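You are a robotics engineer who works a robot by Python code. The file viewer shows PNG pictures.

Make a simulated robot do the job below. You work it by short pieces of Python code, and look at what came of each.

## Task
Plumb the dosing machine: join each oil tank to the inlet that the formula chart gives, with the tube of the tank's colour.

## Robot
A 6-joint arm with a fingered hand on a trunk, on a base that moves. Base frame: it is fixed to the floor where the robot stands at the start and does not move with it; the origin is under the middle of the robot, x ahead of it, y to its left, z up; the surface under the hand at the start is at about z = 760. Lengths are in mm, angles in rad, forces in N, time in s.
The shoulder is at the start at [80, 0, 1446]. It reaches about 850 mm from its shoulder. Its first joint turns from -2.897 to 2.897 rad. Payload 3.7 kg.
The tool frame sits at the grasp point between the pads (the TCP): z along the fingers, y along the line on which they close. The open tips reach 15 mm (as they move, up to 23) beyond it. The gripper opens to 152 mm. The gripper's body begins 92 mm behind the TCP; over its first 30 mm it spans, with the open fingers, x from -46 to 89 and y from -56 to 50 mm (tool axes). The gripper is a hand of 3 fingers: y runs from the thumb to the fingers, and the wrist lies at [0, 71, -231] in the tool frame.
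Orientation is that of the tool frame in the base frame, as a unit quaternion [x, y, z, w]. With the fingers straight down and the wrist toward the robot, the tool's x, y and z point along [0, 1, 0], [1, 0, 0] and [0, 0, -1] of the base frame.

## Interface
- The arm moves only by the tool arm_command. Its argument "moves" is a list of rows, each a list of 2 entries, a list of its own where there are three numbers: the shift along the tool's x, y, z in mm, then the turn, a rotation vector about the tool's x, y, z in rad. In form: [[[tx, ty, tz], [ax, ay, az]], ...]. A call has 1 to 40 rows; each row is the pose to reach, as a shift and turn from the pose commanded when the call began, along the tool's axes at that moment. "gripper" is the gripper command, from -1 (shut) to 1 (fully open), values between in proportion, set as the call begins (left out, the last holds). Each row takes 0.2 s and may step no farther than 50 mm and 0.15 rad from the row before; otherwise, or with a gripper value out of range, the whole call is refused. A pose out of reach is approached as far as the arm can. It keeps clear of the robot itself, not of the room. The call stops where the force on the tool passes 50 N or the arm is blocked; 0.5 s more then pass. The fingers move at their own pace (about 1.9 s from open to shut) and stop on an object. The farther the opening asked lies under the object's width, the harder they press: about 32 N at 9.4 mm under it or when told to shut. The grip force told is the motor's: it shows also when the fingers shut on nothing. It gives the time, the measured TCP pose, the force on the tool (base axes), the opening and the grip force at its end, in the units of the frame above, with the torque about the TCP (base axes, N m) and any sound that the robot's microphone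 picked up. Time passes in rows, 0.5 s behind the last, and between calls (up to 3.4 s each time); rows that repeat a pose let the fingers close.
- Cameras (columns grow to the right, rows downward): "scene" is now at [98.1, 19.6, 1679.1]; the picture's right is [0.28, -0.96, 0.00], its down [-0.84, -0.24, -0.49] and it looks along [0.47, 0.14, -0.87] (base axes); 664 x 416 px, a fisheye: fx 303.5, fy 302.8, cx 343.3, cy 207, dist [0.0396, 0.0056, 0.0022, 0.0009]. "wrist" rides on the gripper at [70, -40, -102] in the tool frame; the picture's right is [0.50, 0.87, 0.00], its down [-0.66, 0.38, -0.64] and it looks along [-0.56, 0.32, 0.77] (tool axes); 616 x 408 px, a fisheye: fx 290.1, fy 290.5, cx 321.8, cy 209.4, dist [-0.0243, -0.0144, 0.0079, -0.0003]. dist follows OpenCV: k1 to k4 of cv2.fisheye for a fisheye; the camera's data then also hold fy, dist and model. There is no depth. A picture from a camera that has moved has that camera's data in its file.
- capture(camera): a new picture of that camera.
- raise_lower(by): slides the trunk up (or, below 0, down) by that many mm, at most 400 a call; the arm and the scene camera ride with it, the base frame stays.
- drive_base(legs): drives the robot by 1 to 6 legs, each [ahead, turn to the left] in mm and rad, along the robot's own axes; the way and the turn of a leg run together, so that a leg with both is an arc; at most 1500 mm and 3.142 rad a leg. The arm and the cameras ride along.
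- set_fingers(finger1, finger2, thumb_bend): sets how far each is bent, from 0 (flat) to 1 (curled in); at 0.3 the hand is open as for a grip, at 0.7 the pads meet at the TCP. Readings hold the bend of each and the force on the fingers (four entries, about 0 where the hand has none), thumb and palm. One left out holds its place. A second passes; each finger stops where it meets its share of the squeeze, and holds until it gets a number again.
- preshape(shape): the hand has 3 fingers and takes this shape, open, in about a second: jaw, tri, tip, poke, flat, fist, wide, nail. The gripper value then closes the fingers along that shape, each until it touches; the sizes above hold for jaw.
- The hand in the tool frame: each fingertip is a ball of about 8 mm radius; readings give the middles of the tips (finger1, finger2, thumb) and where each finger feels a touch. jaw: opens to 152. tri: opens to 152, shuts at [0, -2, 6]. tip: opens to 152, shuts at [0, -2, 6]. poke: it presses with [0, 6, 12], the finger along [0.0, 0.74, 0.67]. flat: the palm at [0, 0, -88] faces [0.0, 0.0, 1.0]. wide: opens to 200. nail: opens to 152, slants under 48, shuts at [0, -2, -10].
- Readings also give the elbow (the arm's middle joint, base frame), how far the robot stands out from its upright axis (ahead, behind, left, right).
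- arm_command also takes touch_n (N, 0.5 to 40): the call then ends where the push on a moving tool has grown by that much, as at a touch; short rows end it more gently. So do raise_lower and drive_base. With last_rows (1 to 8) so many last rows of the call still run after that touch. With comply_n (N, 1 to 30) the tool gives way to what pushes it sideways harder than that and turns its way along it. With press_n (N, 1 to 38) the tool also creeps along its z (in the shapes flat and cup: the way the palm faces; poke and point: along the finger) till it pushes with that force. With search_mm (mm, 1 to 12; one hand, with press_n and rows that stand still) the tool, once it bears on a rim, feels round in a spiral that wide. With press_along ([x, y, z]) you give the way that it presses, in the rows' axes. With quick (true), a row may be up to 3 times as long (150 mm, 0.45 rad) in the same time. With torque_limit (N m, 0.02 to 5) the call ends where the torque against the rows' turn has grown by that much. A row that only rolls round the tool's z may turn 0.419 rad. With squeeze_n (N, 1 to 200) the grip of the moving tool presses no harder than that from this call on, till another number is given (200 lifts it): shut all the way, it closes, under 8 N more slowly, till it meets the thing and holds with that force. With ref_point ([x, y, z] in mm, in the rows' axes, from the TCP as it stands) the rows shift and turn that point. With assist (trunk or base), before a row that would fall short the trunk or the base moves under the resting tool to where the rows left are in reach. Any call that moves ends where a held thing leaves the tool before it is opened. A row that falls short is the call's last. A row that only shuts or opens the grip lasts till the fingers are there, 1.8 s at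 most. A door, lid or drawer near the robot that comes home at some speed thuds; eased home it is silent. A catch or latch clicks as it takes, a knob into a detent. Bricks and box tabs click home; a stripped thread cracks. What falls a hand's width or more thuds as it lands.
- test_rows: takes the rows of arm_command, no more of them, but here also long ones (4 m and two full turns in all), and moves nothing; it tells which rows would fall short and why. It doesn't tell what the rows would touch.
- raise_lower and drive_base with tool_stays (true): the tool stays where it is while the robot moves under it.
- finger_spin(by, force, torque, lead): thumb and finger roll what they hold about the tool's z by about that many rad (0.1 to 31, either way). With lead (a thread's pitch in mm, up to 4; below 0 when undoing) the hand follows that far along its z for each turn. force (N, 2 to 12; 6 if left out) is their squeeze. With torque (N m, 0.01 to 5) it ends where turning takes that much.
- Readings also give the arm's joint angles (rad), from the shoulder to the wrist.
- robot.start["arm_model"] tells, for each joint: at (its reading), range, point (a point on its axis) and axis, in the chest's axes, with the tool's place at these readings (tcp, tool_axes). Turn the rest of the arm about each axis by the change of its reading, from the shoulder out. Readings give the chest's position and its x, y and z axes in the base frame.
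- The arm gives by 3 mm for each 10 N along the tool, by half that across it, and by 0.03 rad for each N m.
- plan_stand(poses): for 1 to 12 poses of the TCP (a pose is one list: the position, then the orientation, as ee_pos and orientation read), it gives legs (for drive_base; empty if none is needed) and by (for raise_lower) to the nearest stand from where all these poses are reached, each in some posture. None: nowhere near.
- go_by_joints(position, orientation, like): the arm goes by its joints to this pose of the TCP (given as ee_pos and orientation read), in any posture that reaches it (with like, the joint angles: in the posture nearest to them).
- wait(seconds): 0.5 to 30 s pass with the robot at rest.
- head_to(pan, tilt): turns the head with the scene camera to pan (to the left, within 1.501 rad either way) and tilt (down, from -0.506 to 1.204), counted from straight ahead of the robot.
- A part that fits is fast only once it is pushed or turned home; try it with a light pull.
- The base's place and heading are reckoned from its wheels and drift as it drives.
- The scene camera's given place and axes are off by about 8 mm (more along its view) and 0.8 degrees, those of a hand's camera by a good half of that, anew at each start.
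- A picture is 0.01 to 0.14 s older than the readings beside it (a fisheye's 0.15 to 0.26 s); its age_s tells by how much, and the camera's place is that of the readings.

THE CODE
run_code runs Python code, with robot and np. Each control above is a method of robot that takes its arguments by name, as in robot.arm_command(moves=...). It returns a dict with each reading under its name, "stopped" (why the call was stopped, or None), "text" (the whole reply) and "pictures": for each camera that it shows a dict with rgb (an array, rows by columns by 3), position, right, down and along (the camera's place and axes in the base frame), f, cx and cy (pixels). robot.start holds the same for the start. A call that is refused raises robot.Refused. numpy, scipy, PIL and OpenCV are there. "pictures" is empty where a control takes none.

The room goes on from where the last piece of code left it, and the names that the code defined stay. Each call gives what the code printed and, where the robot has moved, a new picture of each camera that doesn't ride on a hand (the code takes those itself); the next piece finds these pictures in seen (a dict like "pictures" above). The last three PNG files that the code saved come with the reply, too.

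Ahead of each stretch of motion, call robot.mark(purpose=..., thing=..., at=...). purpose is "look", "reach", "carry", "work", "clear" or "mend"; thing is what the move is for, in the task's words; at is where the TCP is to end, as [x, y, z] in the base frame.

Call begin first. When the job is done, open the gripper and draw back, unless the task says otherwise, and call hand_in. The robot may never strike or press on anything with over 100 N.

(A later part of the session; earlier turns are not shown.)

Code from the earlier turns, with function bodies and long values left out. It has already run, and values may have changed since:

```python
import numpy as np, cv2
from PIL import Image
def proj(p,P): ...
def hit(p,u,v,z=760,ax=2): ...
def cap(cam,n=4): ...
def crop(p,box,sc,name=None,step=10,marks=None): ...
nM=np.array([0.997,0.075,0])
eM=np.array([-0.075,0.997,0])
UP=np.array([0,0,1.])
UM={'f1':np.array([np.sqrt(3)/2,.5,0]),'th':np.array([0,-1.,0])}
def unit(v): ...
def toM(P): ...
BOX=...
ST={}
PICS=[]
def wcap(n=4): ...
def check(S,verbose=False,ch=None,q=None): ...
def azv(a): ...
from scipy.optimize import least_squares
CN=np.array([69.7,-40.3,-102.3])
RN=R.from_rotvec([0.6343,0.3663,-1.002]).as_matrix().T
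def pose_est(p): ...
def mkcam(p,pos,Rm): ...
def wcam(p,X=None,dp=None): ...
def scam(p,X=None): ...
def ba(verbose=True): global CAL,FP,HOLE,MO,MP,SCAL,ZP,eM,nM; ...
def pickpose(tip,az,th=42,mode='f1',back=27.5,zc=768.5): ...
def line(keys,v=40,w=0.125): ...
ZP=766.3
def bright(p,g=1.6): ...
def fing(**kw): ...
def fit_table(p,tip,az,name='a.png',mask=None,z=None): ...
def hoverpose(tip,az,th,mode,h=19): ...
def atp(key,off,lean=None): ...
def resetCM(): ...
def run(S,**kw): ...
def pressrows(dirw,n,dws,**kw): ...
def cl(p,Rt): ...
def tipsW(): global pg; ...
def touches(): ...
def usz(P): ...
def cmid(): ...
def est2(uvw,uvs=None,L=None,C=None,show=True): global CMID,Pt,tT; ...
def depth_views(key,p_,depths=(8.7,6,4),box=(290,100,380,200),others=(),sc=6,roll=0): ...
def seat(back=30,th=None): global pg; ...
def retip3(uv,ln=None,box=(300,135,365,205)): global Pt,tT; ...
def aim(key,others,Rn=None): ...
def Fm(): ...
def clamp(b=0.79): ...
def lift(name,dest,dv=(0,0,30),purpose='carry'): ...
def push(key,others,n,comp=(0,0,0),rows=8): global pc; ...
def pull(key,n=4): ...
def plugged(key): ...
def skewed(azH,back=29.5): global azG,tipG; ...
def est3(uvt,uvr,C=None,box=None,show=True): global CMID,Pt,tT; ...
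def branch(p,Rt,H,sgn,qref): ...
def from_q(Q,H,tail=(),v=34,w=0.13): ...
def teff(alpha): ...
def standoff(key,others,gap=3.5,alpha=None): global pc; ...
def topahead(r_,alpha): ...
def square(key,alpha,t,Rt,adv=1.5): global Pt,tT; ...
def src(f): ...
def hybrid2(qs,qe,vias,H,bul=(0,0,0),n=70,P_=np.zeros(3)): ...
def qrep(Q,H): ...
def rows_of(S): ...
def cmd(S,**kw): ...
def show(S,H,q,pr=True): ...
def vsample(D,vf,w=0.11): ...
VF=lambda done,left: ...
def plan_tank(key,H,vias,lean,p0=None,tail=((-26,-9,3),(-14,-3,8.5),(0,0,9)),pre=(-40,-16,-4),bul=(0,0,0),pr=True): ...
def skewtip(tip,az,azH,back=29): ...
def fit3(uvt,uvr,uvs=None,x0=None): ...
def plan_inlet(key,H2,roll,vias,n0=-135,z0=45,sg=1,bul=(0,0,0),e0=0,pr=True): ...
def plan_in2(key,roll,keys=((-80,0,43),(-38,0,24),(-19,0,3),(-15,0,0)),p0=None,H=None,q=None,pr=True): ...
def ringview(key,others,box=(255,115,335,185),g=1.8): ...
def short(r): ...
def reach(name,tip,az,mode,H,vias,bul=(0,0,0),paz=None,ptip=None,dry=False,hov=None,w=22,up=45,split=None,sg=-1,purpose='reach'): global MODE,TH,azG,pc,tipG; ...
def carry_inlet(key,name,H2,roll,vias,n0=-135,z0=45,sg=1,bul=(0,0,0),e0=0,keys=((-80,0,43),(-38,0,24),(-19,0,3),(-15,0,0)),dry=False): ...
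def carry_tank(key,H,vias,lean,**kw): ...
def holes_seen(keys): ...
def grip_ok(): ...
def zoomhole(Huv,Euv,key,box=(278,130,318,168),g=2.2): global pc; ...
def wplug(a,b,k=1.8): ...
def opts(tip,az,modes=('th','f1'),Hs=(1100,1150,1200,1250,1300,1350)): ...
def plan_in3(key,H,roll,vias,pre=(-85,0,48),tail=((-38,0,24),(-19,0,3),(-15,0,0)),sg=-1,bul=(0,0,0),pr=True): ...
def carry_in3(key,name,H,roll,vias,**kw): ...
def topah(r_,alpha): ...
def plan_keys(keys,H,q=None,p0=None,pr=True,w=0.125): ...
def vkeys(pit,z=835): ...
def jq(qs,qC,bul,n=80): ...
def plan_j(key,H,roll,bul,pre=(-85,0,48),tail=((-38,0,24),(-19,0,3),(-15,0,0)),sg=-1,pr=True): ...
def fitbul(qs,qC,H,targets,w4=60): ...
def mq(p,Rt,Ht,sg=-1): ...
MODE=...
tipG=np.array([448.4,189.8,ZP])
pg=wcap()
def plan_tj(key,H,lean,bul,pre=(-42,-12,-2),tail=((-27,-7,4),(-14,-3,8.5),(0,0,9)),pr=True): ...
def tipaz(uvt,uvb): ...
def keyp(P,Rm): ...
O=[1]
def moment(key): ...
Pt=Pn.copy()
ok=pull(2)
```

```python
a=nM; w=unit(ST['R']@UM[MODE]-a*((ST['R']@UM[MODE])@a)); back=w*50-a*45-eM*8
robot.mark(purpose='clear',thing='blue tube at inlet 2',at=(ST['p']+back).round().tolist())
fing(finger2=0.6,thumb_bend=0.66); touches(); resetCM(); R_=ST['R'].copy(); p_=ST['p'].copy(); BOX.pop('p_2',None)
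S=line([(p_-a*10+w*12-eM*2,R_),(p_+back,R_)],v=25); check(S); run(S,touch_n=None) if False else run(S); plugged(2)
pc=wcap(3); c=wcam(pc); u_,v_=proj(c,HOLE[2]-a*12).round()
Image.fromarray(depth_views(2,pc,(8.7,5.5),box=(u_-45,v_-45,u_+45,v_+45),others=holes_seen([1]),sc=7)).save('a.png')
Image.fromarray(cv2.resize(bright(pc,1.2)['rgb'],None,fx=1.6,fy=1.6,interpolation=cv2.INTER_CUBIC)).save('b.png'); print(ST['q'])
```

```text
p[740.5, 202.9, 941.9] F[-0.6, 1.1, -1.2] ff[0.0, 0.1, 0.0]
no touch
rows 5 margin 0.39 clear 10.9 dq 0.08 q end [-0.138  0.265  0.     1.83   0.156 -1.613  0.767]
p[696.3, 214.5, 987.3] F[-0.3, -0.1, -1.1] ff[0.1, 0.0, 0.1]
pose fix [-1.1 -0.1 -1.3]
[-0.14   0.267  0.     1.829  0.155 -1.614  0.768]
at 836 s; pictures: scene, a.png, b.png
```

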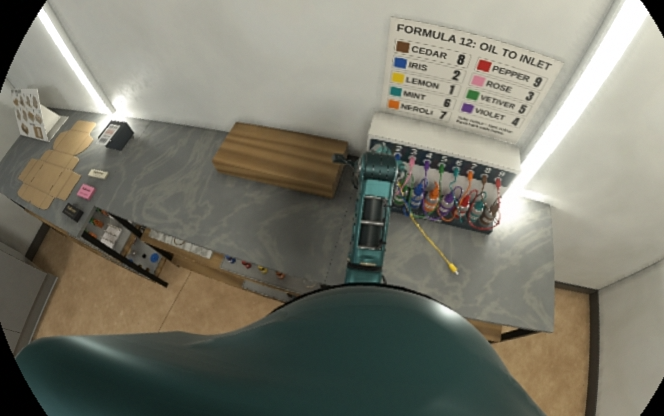

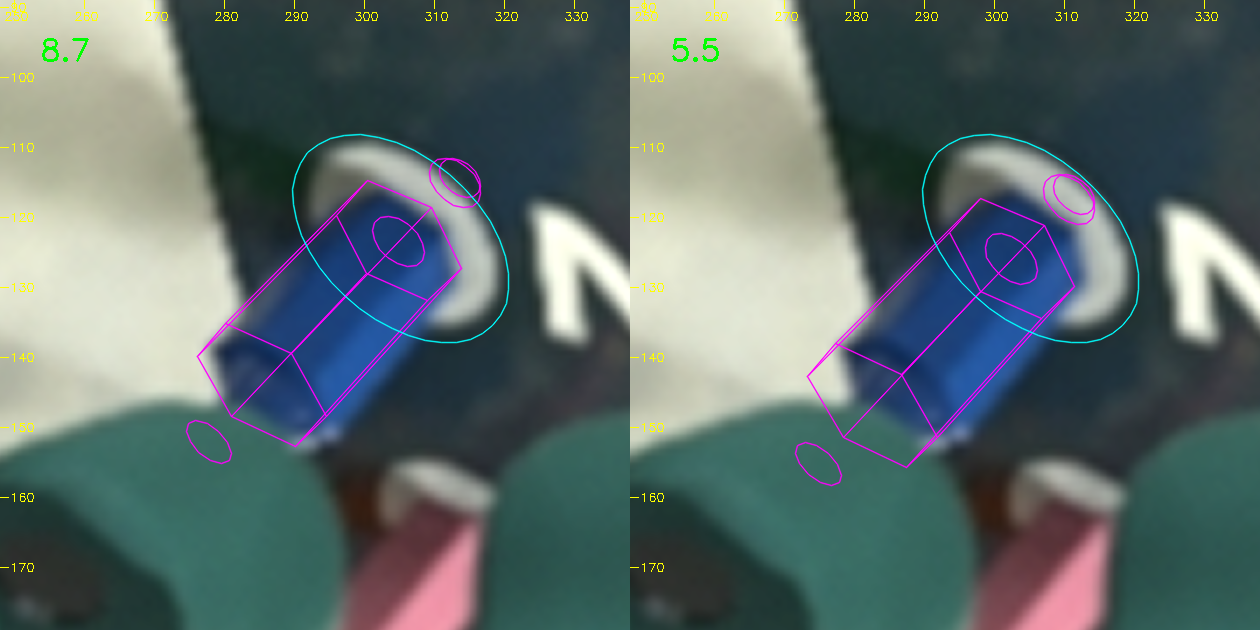

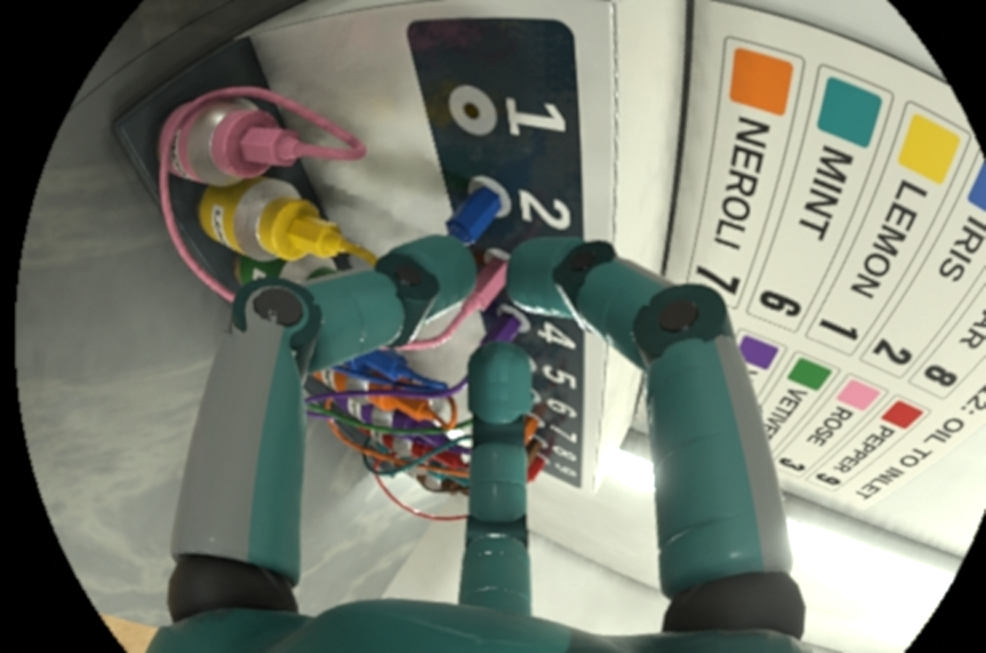

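```python
psx=cap('scene',8); c=scam(psx)
Image.fromarray(crop(psx,(385,150,485,290),7,None,10)).save('a.png')
print(proj(c,np.array([546.8,-82.3,ZP])))
pl=PICS[[i for i,p_ in enumerate(PICS) if abs(p_['tp'][1]+15.2)<0.2 and abs(p_['tp'][2]-811.7)<0.2][0]]
tipY,azY=fit_table(pl,np.array([544.5,-82,ZP]),-128,name='b.png')
for az_ in (-118,-124,-130): opts(tipY,az_,Hs=(1100,1150,1200,1250,1300,1350,1380,1410))
```

```text
[457.862 271.344]
plug [540.1 -81.2 766.5] az -125.6 moved [-4.4  0.8]
th -118 {'tanks': (-21.9, 43), 'caps': (-15.9, 43), 'p_green': (-7.8, 43)} [(1100, -0.05, 1.1, -22), (1150, -0.08, 0.88, -22), (1200, -0.08, 0.45, -22)] [ 0.041  0.767  0.     0.454 -1.472 -2.084 -1.218]
f1 -118 {'table': (7.5, 10), 'tanks': (44.0, 39), 'caps': (46.2, 40)} [(1100, 0.25, 1.76, 44), (1150, 0.37, 1.66, 44), (1200, 0.32, 1.53, 44), (1250, 0.2, 1.36, 44), (1300, 0.06, 1.15, 44), (1350, -0.13, 0.84, 44), (1380, 0.06, 0.51, 44)] [ 0.096  0.537  0.     0.507 -0.955 -0.909 -2.938]
th -124 {'tanks': (-43.8, 43), 'caps': (-37.9, 43), 'p_green': (-23.0, 43)} [(1100, -0.14, 0.91, -44), (1150, -0.16, 0.61, -44)] [ 0.069  0.789  0.     0.614 -1.562 -2.168 -1.427]
f1 -124 {'table': (7.5, 10), 'tanks': (38.0, 41), 'caps': (40.2, 40)} [(1100, 0.23, 1.66, 38), (1150, 0.34, 1.56, 38), (1200, 0.22, 1.42, 38), (1250, 0.1, 1.25, 38), (1300, -0.05, 1.01, 38), (1350, 0.0, 0.63, 38)] [ 0.107  0.544  0.     0.631 -0.878 -1.056 -3.001]
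th -130 {'caps': (-58.1, 43), 'tanks': (-48.9, 43), 'p_blue': (-34.0, 43)} [(1100, -0.23, 0.67, -58)] [ 0.099  0.858  0.     0.665 -1.645 -2.238 -1.58 ]
f1 -130 {'table': (7.5, 10), 'tanks': (25.7, 41), 'caps': (28.0, 41)} [(1100, 0.21, 1.56, 26), (1150, 0.25, 1.45, 26), (1200, 0.13, 1.31, 26), (1250, -0.0, 1.12, 26), (1300, -0.11, 0.86, 26)] [ 0.121  0.535  0.     0.856 -0.807 -1.264 -3.113]
at 836 s; pictures: a.png, b.png
```

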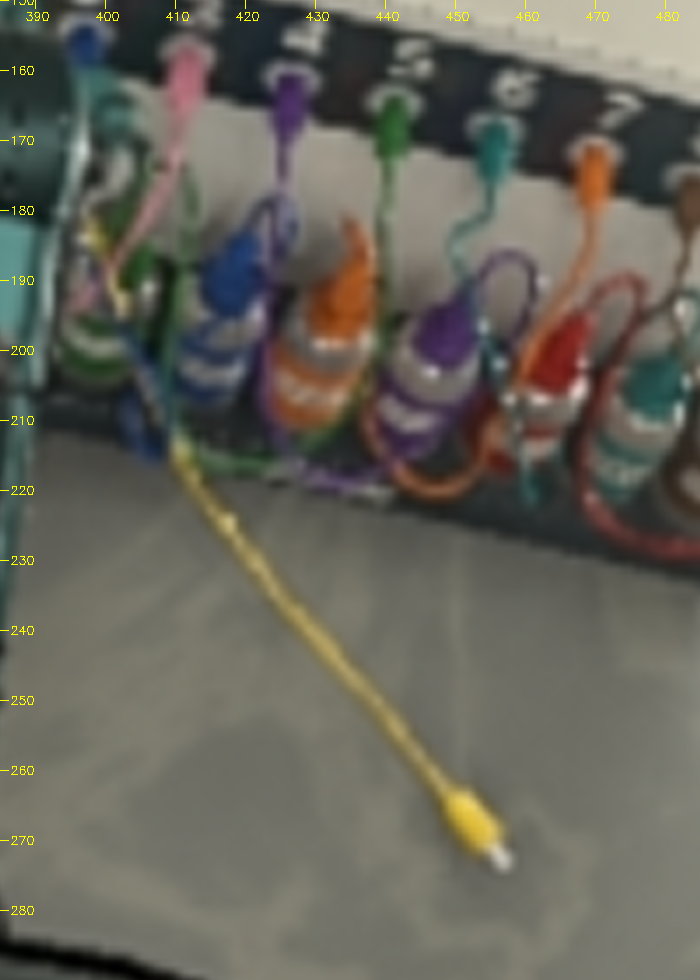

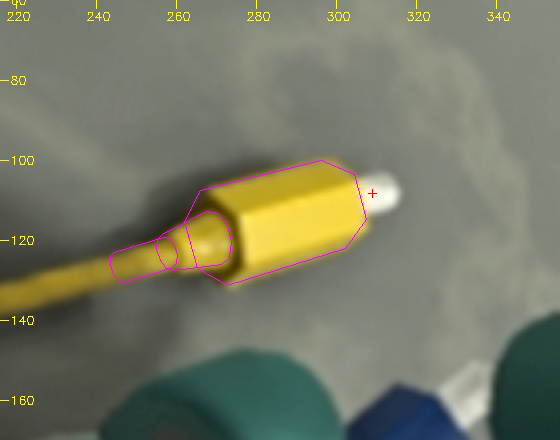

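```python
Image.fromarray(crop(psx,(440,255,470,285),24,None,5)).save('a.png')
sh=hit(c,456.4,272.3,ZP)-hit(c,457.5,271.2,ZP); tipY=tipY+sh; print(sh,tipY); azY=-126; azH=-125; tp=skewtip(tipY,azY,azH)
ph,Rh=hoverpose(tp,azH,55,'f1'); pk=pickpose(tp,azH,55,'f1',30,769.8)[0]; print(ph-pk,cl(ph,Rh),cl(pk,Rh))
hov=np.array([12,3,20.])
for h_ in (1200,1220,1240): print(mq(pk,Rh,h_),mq(pk+hov,Rh,h_))
c0=mkcam(pc,pk+hov+Rh@CN,Rh@RN); print(proj(c0,tipY).round(),proj(c0,tipY-azv(azY)*33).round(),cl(pk+hov,Rh))
reach('yellow tube, free plug',tp,azH,'f1',1220,[(625,120,990),(580,20,975)],hov=hov,paz=azY,ptip=tipY,dry=True)
```

```text
[-4.493  2.677  0.   ] [535.59  -78.528 766.454]
[20.35   2.901 19.   ] {'tanks': (21.7, 36), 'caps': (26.4, 41), 'table': (26.5, 10)} {'table': (7.5, 10), 'tanks': (39.6, 41), 'caps': (42.5, 41)}
(1200, 0.21, 1.43, 7) (1200, 0.23, 1.42, 27)
(1220, 0.16, 1.36, 7) (1220, 0.19, 1.36, 27)
(1240, 0.11, 1.29, 7) (1240, 0.14, 1.3, 27)
[320. 161.] [290. 200.] {'table': (27.5, 10), 'tanks': (30.0, 36), 'caps': (34.6, 41)}
turn,margin,clear (np.float64(2.35), np.float64(0.19), np.float64(52.0)) pick {'table': (7.5, 10), 'tanks': (39.6, 41), 'caps': (42.5, 41)} drop 158
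0 [688. 208. 987.] [-0.15   0.251  0.     1.855  0.127 -1.611  0.832] 0.4 55
1 [676. 193. 989.] [-0.167  0.223  0.     1.898  0.071 -1.607  0.959] 0.4 61
2 [664. 179. 989.] [-0.181  0.203  0.     1.929  0.017 -1.602  1.084] 0.41 67
3 [654. 164. 990.] [-0.192  0.188  0.     1.95  -0.037 -1.597  1.205] 0.41 73
4 [644. 150. 990.] [-0.199  0.179  0.     1.963 -0.088 -1.593  1.323] 0.41 79
5 [634. 136. 990.] [-0.202  0.174  0.     1.968 -0.139 -1.588  1.438] 0.42 84
6 [626. 122. 990.] [-0.2    0.175  0.     1.967 -0.188 -1.584  1.549] 0.42 88
7 [618. 108. 990.] [-0.195  0.178  0.     1.959 -0.235 -1.58   1.658] 0.43 92
8 [611.  94. 988.] [-0.186  0.185  0.     1.944 -0.282 -1.576  1.764] 0.43 97
9 [604.  80. 986.] [-0.173  0.195  0.     1.923 -0.328 -1.572  1.868] 0.44 97
10 [597.  67. 984.] [-0.156  0.207  0.     1.896 -0.372 -1.568  1.97 ] 0.44 98
11 [592.  53. 981.] [-0.135  0.223  0.     1.862 -0.416 -1.564  2.07 ] 0.44 96
12 [586.  39. 979.] [-0.112  0.243  0.     1.822 -0.46  -1.56   2.169] 0.45 95
13 [582.  26. 976.] [-0.086  0.265  0.     1.777 -0.503 -1.556  2.267] 0.45 95
14 [578.  12. 974.] [-0.057  0.292  0.     1.725 -0.545 -1.553  2.365] 0.45 93
15 [574.  -1. 971.] [-0.026  0.321  0.     1.667 -0.588 -1.549  2.462] 0.46 92
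16 [571. -15. 968.] [ 0.006  0.354  0.     1.599 -0.631 -1.545  2.561] 0.44 91
17 [568. -29. 965.] [ 0.041  0.391  0.     1.52  -0.675 -1.541  2.66 ] 0.34 91
18 [566. -44. 961.] [ 0.077  0.436  0.     1.423 -0.72  -1.537  2.763] 0.24 91
19 [565. -52. 959.] [ 0.096  0.463  0.     1.365 -0.743 -1.535  2.815] 0.19 91
rows 20 margin 0.19 clear 55.4 dq 0.13 q end [ 0.096  0.463  0.     1.365 -0.743 -1.535  2.815]
at 836 s; pictures: a.png
```

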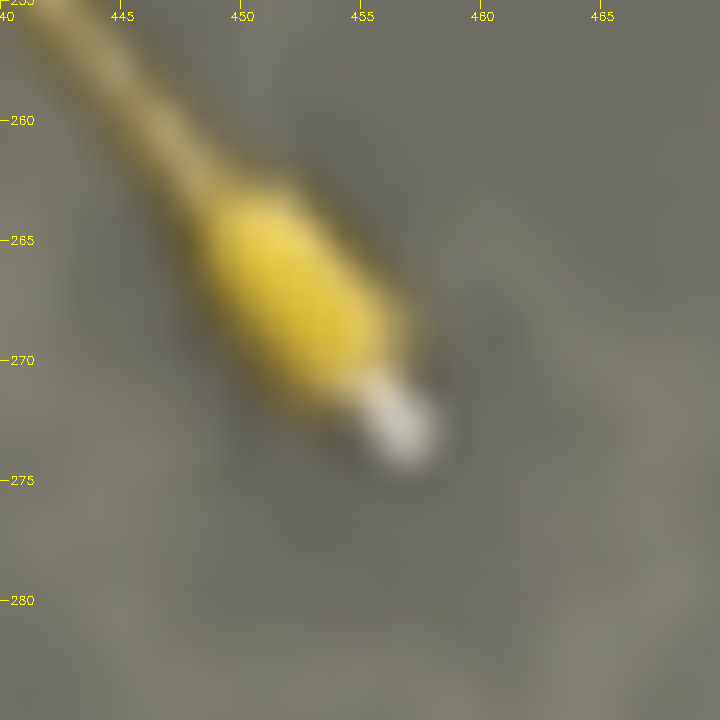

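```python
tipY=np.array([540.1,-81.2,ZP]); tp=skewtip(tipY,azY,azH)
reach('yellow tube, free plug',tp,azH,'f1',1220,[(625,120,990),(582,20,975)],hov=hov,paz=azY,ptip=tipY); print(ST['p'],ST['q'],ST['ch'])
```

```text
turn,margin,clear (np.float64(2.35), np.float64(0.18), np.float64(52.0)) pick {'table': (7.5, 10), 'tanks': (35.5, 41), 'caps': (38.3, 41)} drop 158
rows 20 margin 0.18 clear 55.4 dq 0.13 q end [ 0.102  0.478  0.     1.34  -0.742 -1.524  2.818]
p[568.0, -52.3, 960.0] F[-0.3, 0.2, -0.5] ff[0.1, 0.1, 0.0]
p[568.8, -52.5, 801.1] F[0.0, -0.2, 0.4] ff[0.1, 0.0, 0.1]
plug [543.  -77.5 766.5] az -128.9 moved [2.9 3.7]
[568.8 -52.5 801.1] [ 0.098  0.469  0.     1.351 -0.74  -1.525  2.813] [  87.3  129.1 1220.4]
at 843 s; pictures: scene, a.png
```

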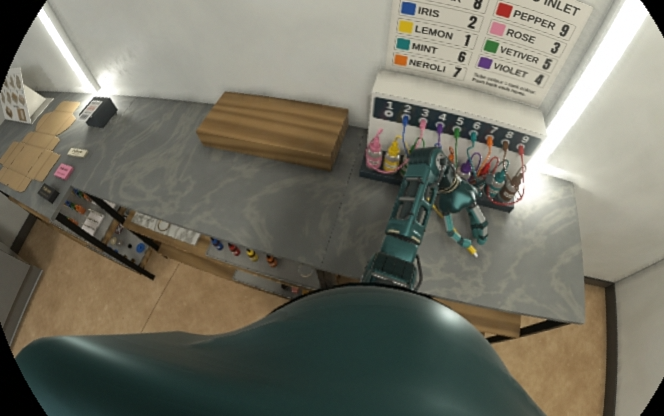

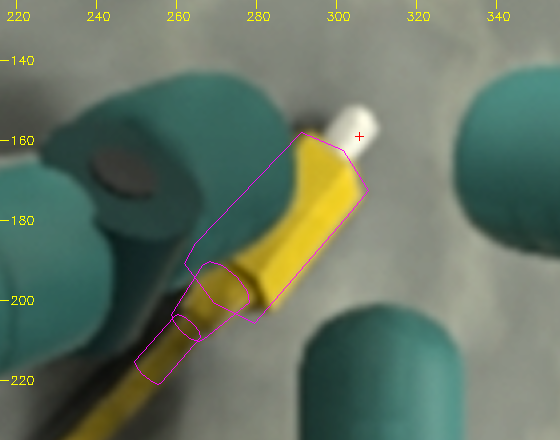

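```python
c=wcam(pc); a1=hit(c,304.3,157.8,ZP); b1=hit(c,262.5,207.3,ZP); print(a1,np.linalg.norm(a1-b1),np.degrees(np.arctan2(*(a1-b1)[1::-1])))
tipG=0.5*(a1+tipG)+0.25*(a1-tipG); azG=-128.3; TH=55
skewed(-127.5); print(mq(*pickpose(tipG,azG,TH,'f1',28.5,770),ST['ch'][2]))
W=seat(back=29.8); print(ST['q'],[l for l in ST['r']['text'].split('\n') if 'touch' in l or 'stopped' in l])
Image.fromarray(crop(bright(pg,1.4),(240,110,380,240),5)).save('a.png')
```

```text
[544.365 -77.996 766.454] 41.34839814286023 -126.80743435279349
{'table': (7.7, 10), 'tanks': (27.4, 41), 'caps': (29.8, 41)}
(np.float64(1220.4), 0.11, 1.28, 8)
p[561.9, -54.2, 781.4] F[-0.2, 0.1, -0.5] ff[0.1, 0.0, 0.1]
down err [ 0.3  1.4 -0.5]
no touch
tipsW [[550.0, -45.0, 770.8], [575.5, -64.3, 770.8]] dist 31.9
in plug frame [[29.7, -15.7, 4.3], [30.0, 16.3, 4.4]]
[ 0.108  0.469  0.     1.276 -0.754 -1.494  2.901] ['a touch in row 13; it went on from row 14']
at 846 s; pictures: scene, a.png
```

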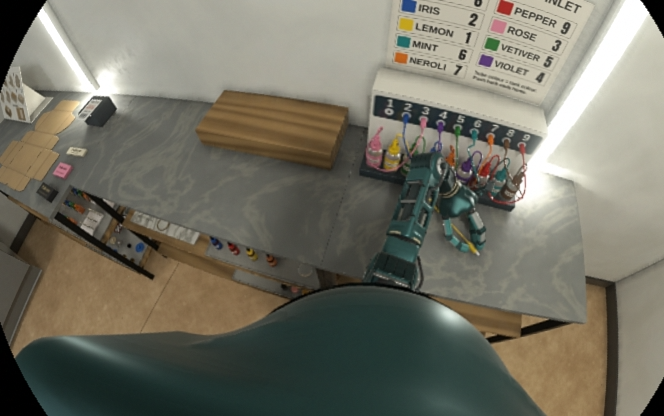

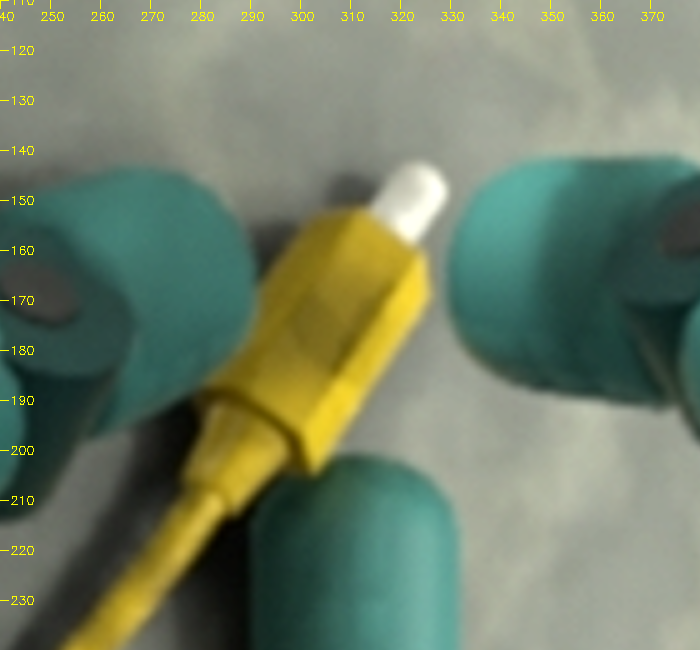

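```python
def seatview(pg,tip,az):
    tq,aq=fit_table(pg,tip,az); t0,Ra=pose_est(pg); W=(pg['tips']@Ra.T+t0)[[1,2]]; t=azv(aq)
    print('in plug frame',[np.round([(tq-w)@t,(w-tq)@np.cross(UP,t),w[2]-ZP],1).tolist() for w in W]); return tq,aq
def findpic(p): return [p_ for p_ in PICS if np.linalg.norm(p_['tp']-p)<0.15][-1]
print('earlier good grips'); seatview(findpic([451.7,158.9,780.0]),np.array([448.4,189.8,ZP]),92.5); seatview(findpic([556.9,147.6,781.3]),np.array([544,122.6,ZP]),-115.7); seatview(findpic([542.2,-24.2,781.6]),np.array([533.7,-49.6,ZP]),-106.6)
print('now'); tq,aq=seatview(pg,tipG,azG)
```

```text
earlier good grips
plug [449.3 188.8 766.5] az 92.5 moved [ 0.9 -1. ]
in plug frame [[29.0, -17.0, 2.6], [29.8, 15.8, 2.6]]
plug [545.5 123.1 766.5] az -114.8 moved [1.5 0.5]
in plug frame [[27.1, -19.0, 3.1], [29.2, 15.4, 3.5]]
plug [530.9 -50.9 766.5] az -104.9 moved [-2.8 -1.3]
in plug frame [[30.1, -15.4, 3.9], [30.5, 19.3, 3.9]]
now
plug [542.6 -79.9 766.5] az -123.8 moved [-1.7 -1.8]
in plug frame [[33.1, -13.3, 4.3], [31.3, 18.6, 4.4]]
at 846 s; pictures: a.png
```

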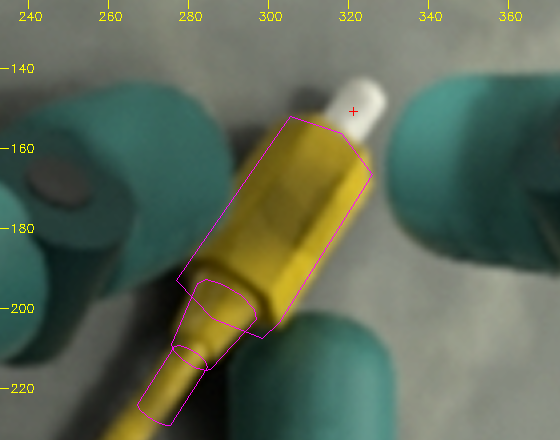

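```python
resetCM(); t=azv(-126); sft=t*2.7-np.cross(UP,t)*1.2
r=pressrows(-UP,1.0,[sft*.4,sft*.8,sft]); touches(); W=tipsW(); resetCM()
tq,aq=seatview(pg,tq,aq)
```

```text
p[559.1, -57.9, 780.0] F[0.9, 0.0, 0.1] ff[0.0, 0.0, 0.5]
2 touch u,s,z [-5.3  0.9 10.1] | 11.4 world [ -3.8  -3.6 -10.2]
tipsW [[547.0, -47.7, 770.2], [572.5, -66.9, 770.3]] dist 31.9
plug [542.1 -81.6 766.5] az -124.6 moved [-0.5 -1.6]
in plug frame [[30.6, -15.3, 3.7], [29.3, 16.6, 3.8]]
at 847 s; pictures: scene, a.png
```

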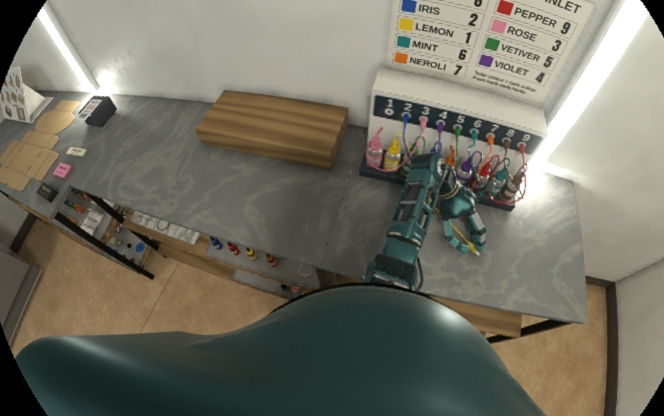

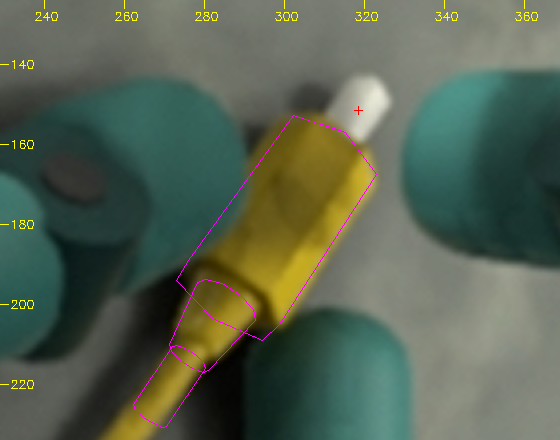

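```python
clamp(); print(usz(cmid()))
```

```text
p[559.0, -58.0, 779.9] F[-0.4, 0.6, 1.0] ff[0.0, 16.2, 13.8]
1 touch u,s,z [-2.7 -4.2  7.9] | 9.4 world [ 0.4 -6.5 -6.7]
2 touch u,s,z [-1.1  4.5  2.1] | 5.1 world [-4.2  1.9 -2.1]
tipsW [[550.8, -50.4, 773.5], [567.1, -65.5, 771.0]] dist 22.4
[[19.0, 11.6, 6.0], [-10.7, 6.2, 3.7], [-0.4, -13.5, 6.8]] [0.62, 0.69, 0.68]
[-8.5 -0.3 10.2]
at 848 s; pictures: scene, a.png
```

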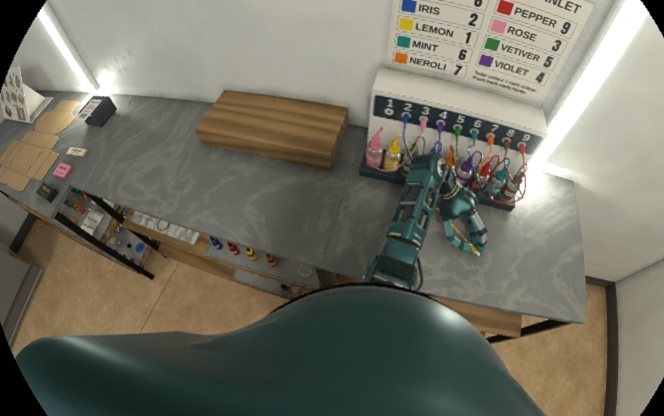

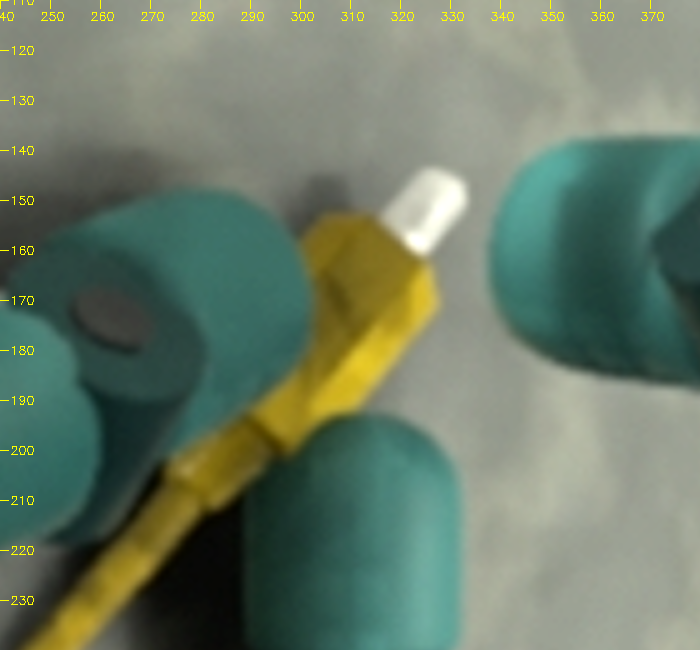

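```python
lift('yellow tube to inlet 1',HOLE[1]-nM*30,(0,16,32)); print(ST['q'])
Image.fromarray(crop(bright(pc,1.4),(255,130,365,240),7)).save('b.png')
```

```text
p[556.9, -41.4, 814.2] F[-0.6, 0.4, -0.6] ff[0.1, 16.0, 14.0]
1 touch u,s,z [-2.7 -4.8  6.8] | 8.7 world [ 1.4 -6.1 -6.1]
2 touch u,s,z [-1.9  5.   1.6] | 5.6 world [-4.1  2.9 -2.5]
[[19.0, 11.6, 6.0], [-10.7, 6.2, 3.7], [-0.4, -13.5, 6.8]]
[ 0.077  0.468  0.     1.403 -0.759 -1.606  2.836]
at 850 s; pictures: scene, a.png, b.png
```

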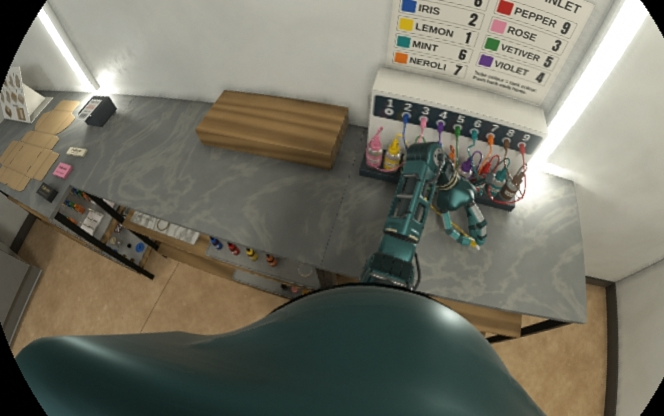

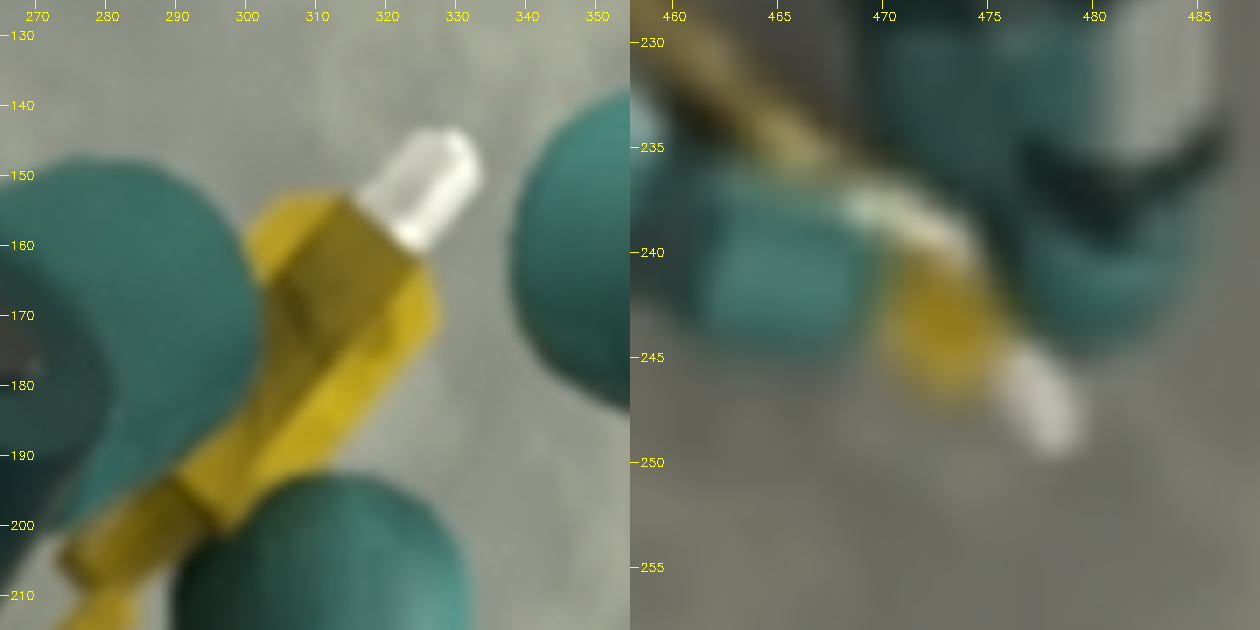

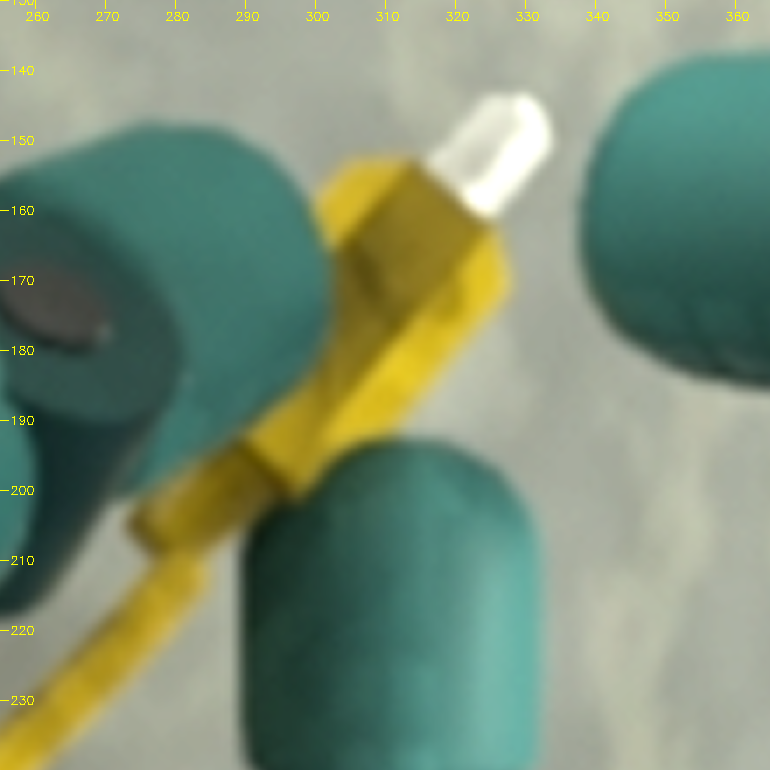

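```python
est2((326.3,150.6),(477.8,247.4),show=False)
est3((326.3,150.6),(277.3,207.3))
est2((326.3,150.6),L=154.3,show=False)
for H_ in (1350,1380):
  for roll in (5,15,25):
    p2,R2=atp(1,(9,0,0),roll); pC,RC=atp(1,(-85,0,48),roll); print(H_,roll,branch(p2,R2,H_,-1,None),mq(p2,R2,H_),mq(pC,RC,H_),cl(p2,R2),cl(*atp(1,(-15,0,0),roll)))
print(ST['p']+ST['R']@Pt)
```

```text
L plane 153.4 L tri 153.2 res [ 0.2 -0.5 -0.1 -0. ] | tip [ 9.5 -0.4 31.3] C [-8.9 -0.3  9.4] alpha 40.1 side -0.1 ahead 28.5
tip [ 9.2  0.2 32.3] C [-8.9 -0.3  9.4] alpha 39.0 side 1.4 ahead 29.2 L 154.5 res [ 0.   0.   0.1  0.1 -0.4  0.4  0.1]
L plane 153.4 | tip [ 9.2  0.1 32.2] C [-8.9 -0.3  9.4] alpha 38.6 side 0.8 ahead 29.1
1350 5 [-0.036  0.413  0.     1.568  0.521 -1.511  0.853] (1350, 0.5, 1.57, 4) (1350, 0.23, 2.07, 93) {'body': (3.7, 0), 'p_2': (3.9, 5), 'p_pink': (20.6, 10)} {'p_pink': (18.9, 10), 'p_yellow': (22.9, 5), 'p_2': (24.1, 5)}
1350 15 [-0.115  0.423  0.     1.573  0.33  -1.534  0.865] (1350, 0.47, 1.57, 4) (1350, 0.18, 2.07, 89) {'body': (3.7, 0), 'p_2': (7.3, 5), 'p_pink': (16.3, 10)} {'p_pink': (14.3, 10), 'p_2': (25.6, 5), 'p_yellow': (27.4, 5)}
1350 25 [-0.194  0.436  0.     1.55   0.139 -1.547  0.869] (1350, 0.46, 1.55, 4) (1350, 0.15, 2.05, 86) {'body': (3.7, 0), 'p_2': (11.7, 5), 'p_pink': (12.0, 10)} {'p_pink': (9.5, 10), 'body': (27.7, 0), 'p_2': (27.9, 5)}
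1380 5 [-0.036  0.393  0.     1.485  0.527 -1.421  0.801] (1380, 0.59, 1.48, 4) (1380, 0.32, 2.0, 93) {'body': (3.7, 0), 'p_2': (3.9, 5), 'p_pink': (20.6, 10)} {'p_pink': (18.9, 10), 'p_yellow': (22.9, 5), 'p_2': (24.1, 5)}
1380 15 [-0.115  0.401  0.     1.492  0.332 -1.437  0.831] (1380, 0.57, 1.49, 4) (1380, 0.29, 2.01, 89) {'body': (3.7, 0), 'p_2': (7.3, 5), 'p_pink': (16.3, 10)} {'p_pink': (14.3, 10), 'p_2': (25.6, 5), 'p_yellow': (27.4, 5)}
1380 25 [-0.194  0.415  0.     1.468  0.141 -1.445  0.855] (1380, 0.56, 1.47, 4) (1380, 0.26, 1.99, 86) {'body': (3.7, 0), 'p_2': (11.7, 5), 'p_pink': (12.0, 10)} {'p_pink': (9.5, 10), 'body': (27.7, 0), 'p_2': (27.9, 5)}
[537.559 -66.379 803.122]
at 850 s; pictures: a.png
```

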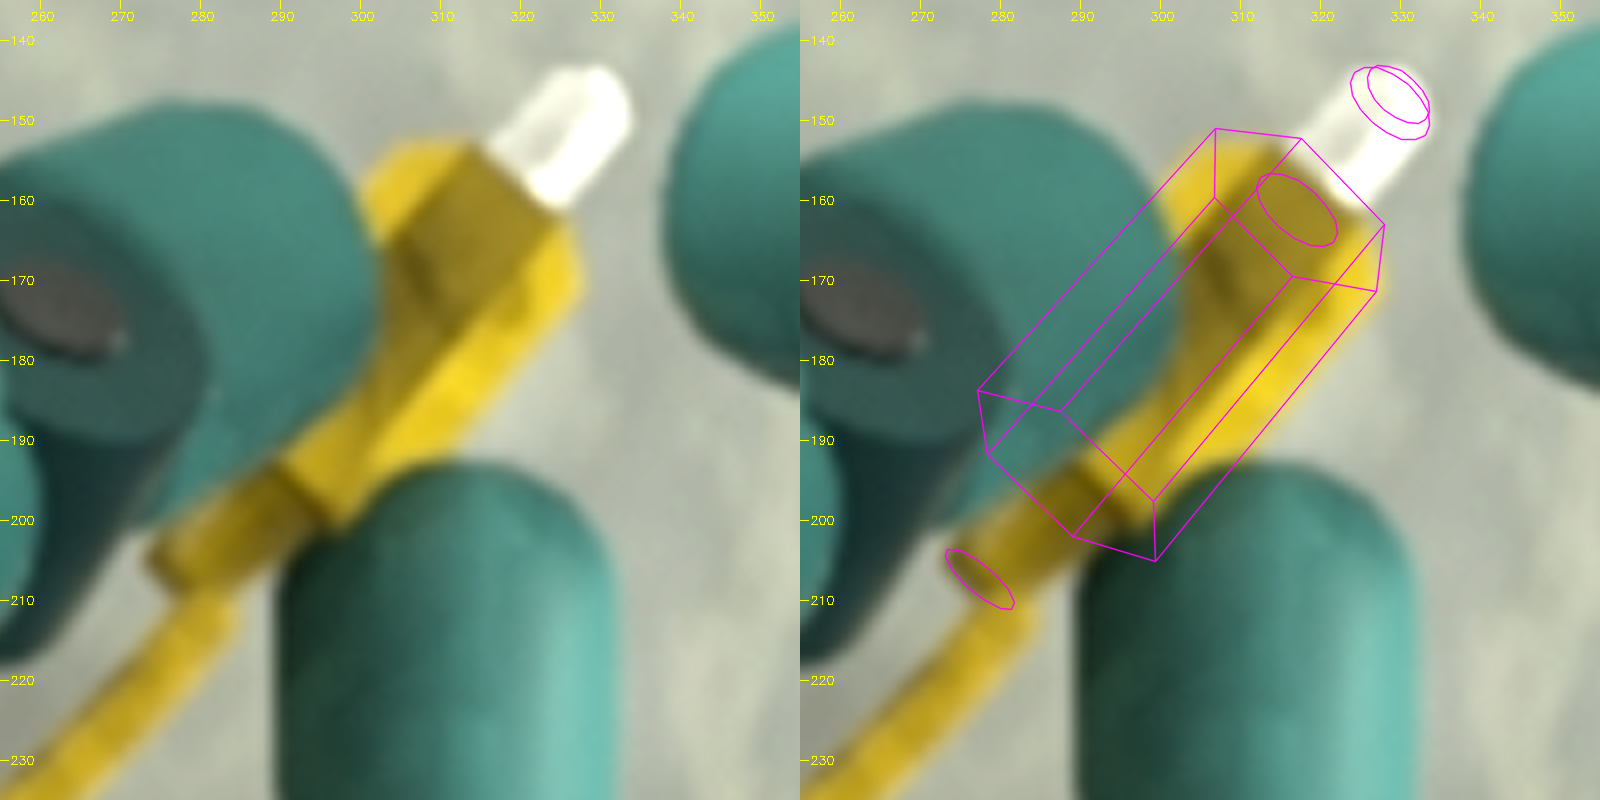

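```python
obs=[(findpic([720.2,197.2,946.3]),(246,95)),(findpic([696.3,214.5,987.3]),(226,95)),(findpic([700.0,178.7,988.5]),(217,37.5))]
f=lambda P:np.concatenate([proj(wcam(p_),P)-uv for p_,uv in obs]); sol=least_squares(f,np.array([725,245,935.])); print(sol.x.round(1),(toM(sol.x)-toM(HOLE[1])).round(1),sol.fun.round(1))
print('pink plug top',(toM(HOLE['pink']+[0,0,33])-toM(HOLE[1])).round(1))
S=plan_in3(1,1350,20,[(565,30,960),(610,140,980)])
```

```text
[716.3 243.7 922.4] [-44.7   5.2 -12.6] [-0.7 -1.4 -0.6  1.8  1.6  0.2]
pink plug top [-57.   16.  -29.9]
(np.float64(2.36), np.float64(0.17), np.float64(86.0))
rows 27 margin 0.17 clear 11.9 dq 0.12 q end [-0.163  0.362  0.     1.676  0.231 -1.583  0.885]
[541. -58. 935.] -125 -2 | [543. -47. 938.] -121 -1 | [547. -32. 943.] -114 0 | [551. -17. 948.] -107 0 | [555.  -2. 952.] -100 1 | [559.  12. 956.] -93 1 | [564.  27. 959.] -86 1 | [569.  41. 963.] -79 1 | [574.  56. 966.] -73 1 | [579.  71. 969.] -66 0 | [585.  86. 973.] -59 0 | [592. 102. 975.] -52 0 | [599. 117. 978.] -45 0 | [606. 133. 980.] -38 0 | [615. 149. 980.] -31 -1 | [624. 165. 981.] -24 -1 | [635. 181. 982.] -18 -1 | [647. 198. 982.] -11 0 | [659. 214. 983.] -4 0 | [673. 231. 983.] 3 0 | [695. 237. 976.] 5 0 | [713. 238. 966.] 5 0 | [725. 239. 957.] 5 0 | [733. 240. 949.] 5 0 | [738. 240. 942.] 5 0 | [743. 241. 938.] 5 0 | [746. 241. 935.] 5 0 | 
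{'p_pink': (11.9, 10), 'p_2': (26.7, 5), 'body': (27.7, 0)}
at 850 s; pictures: none, as the robot has not moved
```

```python
carry_in3(1,'yellow tube',1350,20,[(565,30,960),(610,140,980)])
```

```text
(np.float64(2.36), np.float64(0.17), np.float64(86.0))
rows 27 margin 0.17 clear 11.9 dq 0.12 q end [-0.163  0.362  0.     1.676  0.231 -1.583  0.885]
{'p_pink': (11.9, 10), 'p_2': (26.7, 5), 'body': (27.7, 0)}
p[557.8, -40.6, 942.9] F[-0.9, -0.1, 0.4] ff[0.0, 16.1, 14.0]
(np.float64(2.36), np.float64(0.16), np.float64(85.0))
rows 27 margin 0.17 clear 11.9 dq 0.12 q end [-0.165  0.362  0.     1.68   0.229 -1.586  0.888]
{'p_pink': (11.9, 10), 'p_2': (26.7, 5), 'body': (27.7, 0)}
p[715.5, 241.8, 946.4] F[0.5, 0.0, -0.6] ff[0.0, 15.6, 14.2]
1 touch u,s,z [-2.5 -4.5  8.2] | 9.7 world [ 4.6  2.3 -8.1]
2 touch u,s,z [-1.   5.7  1.3] | 6.0 world [ 1.  -5.9  0.4]
[-0.162  0.363  0.     1.679  0.23  -1.585  0.887]
tip-hole n,e,z [-14.9  -1.1   0.3] axis n,e,z [ 1. -0.  0.]
at 858 s; pictures: scene, a.png, b.png
```

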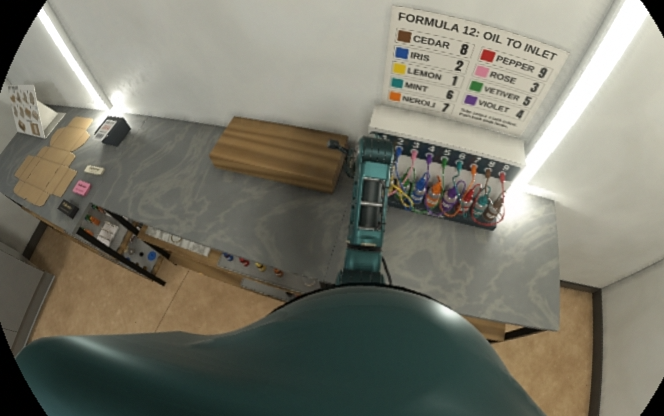

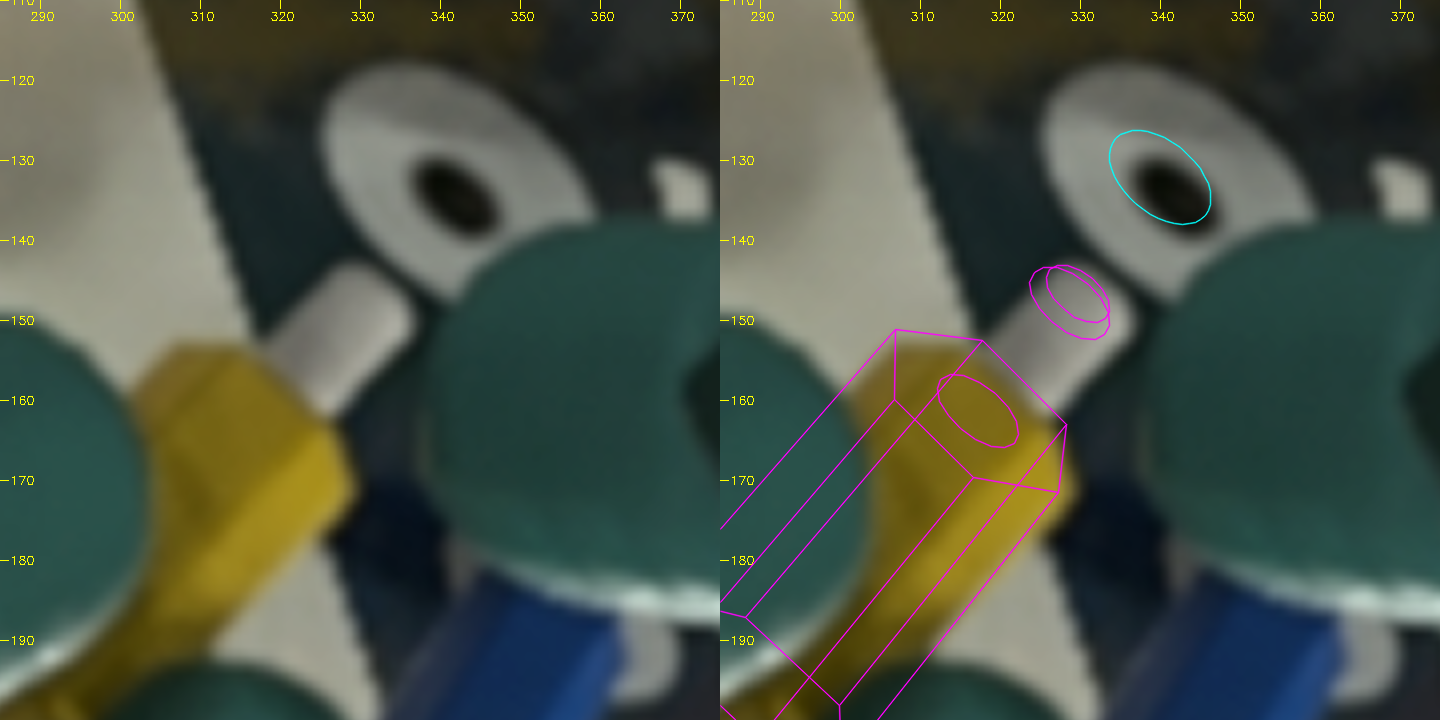

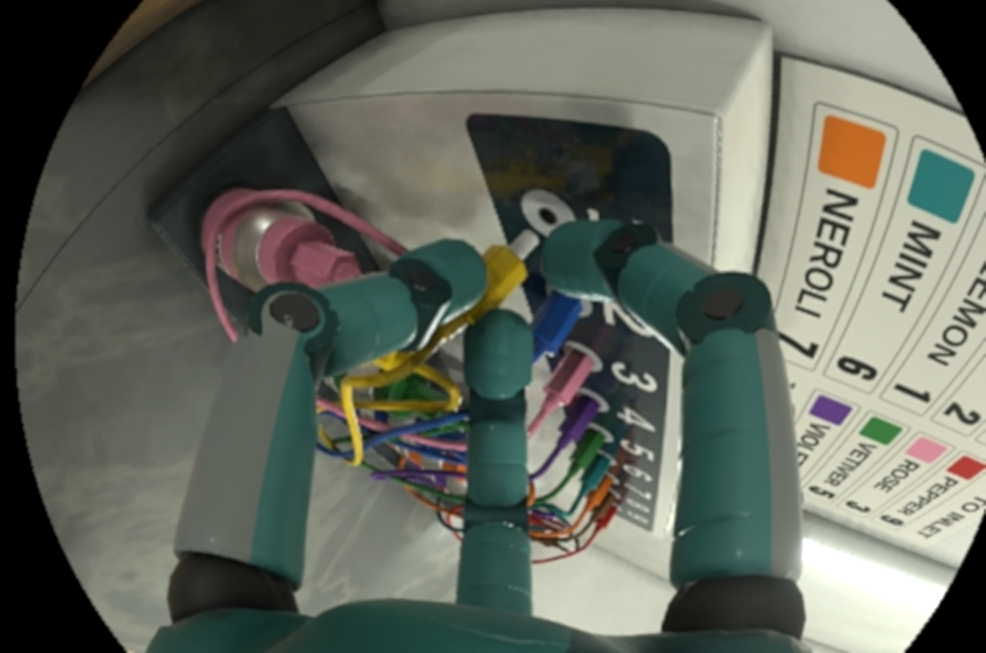

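```python
pc=wcap(8); Image.fromarray(crop(bright(pc,2.0),(255,115,365,235),8)).save('b.png')
retip3((329.0,150.4)); O=[1]; print(holes_seen(O)); t,Rt,h,off=aim(1,O)
```

```text
L 152.7 plane 152.9 tip [10.9 -0.  30.8] alpha 42.9 side 0.6 ahead 29.1 was 29.1
{1: (np.float64(341.88197497463636), np.float64(134.75602149325516))}
pose fix [ 0.2  1.2 -1.1]
end gap 11.4 off e,z [-1.1 -1.4] misalign 4.4
at 858 s; pictures: b.png, a.png
```

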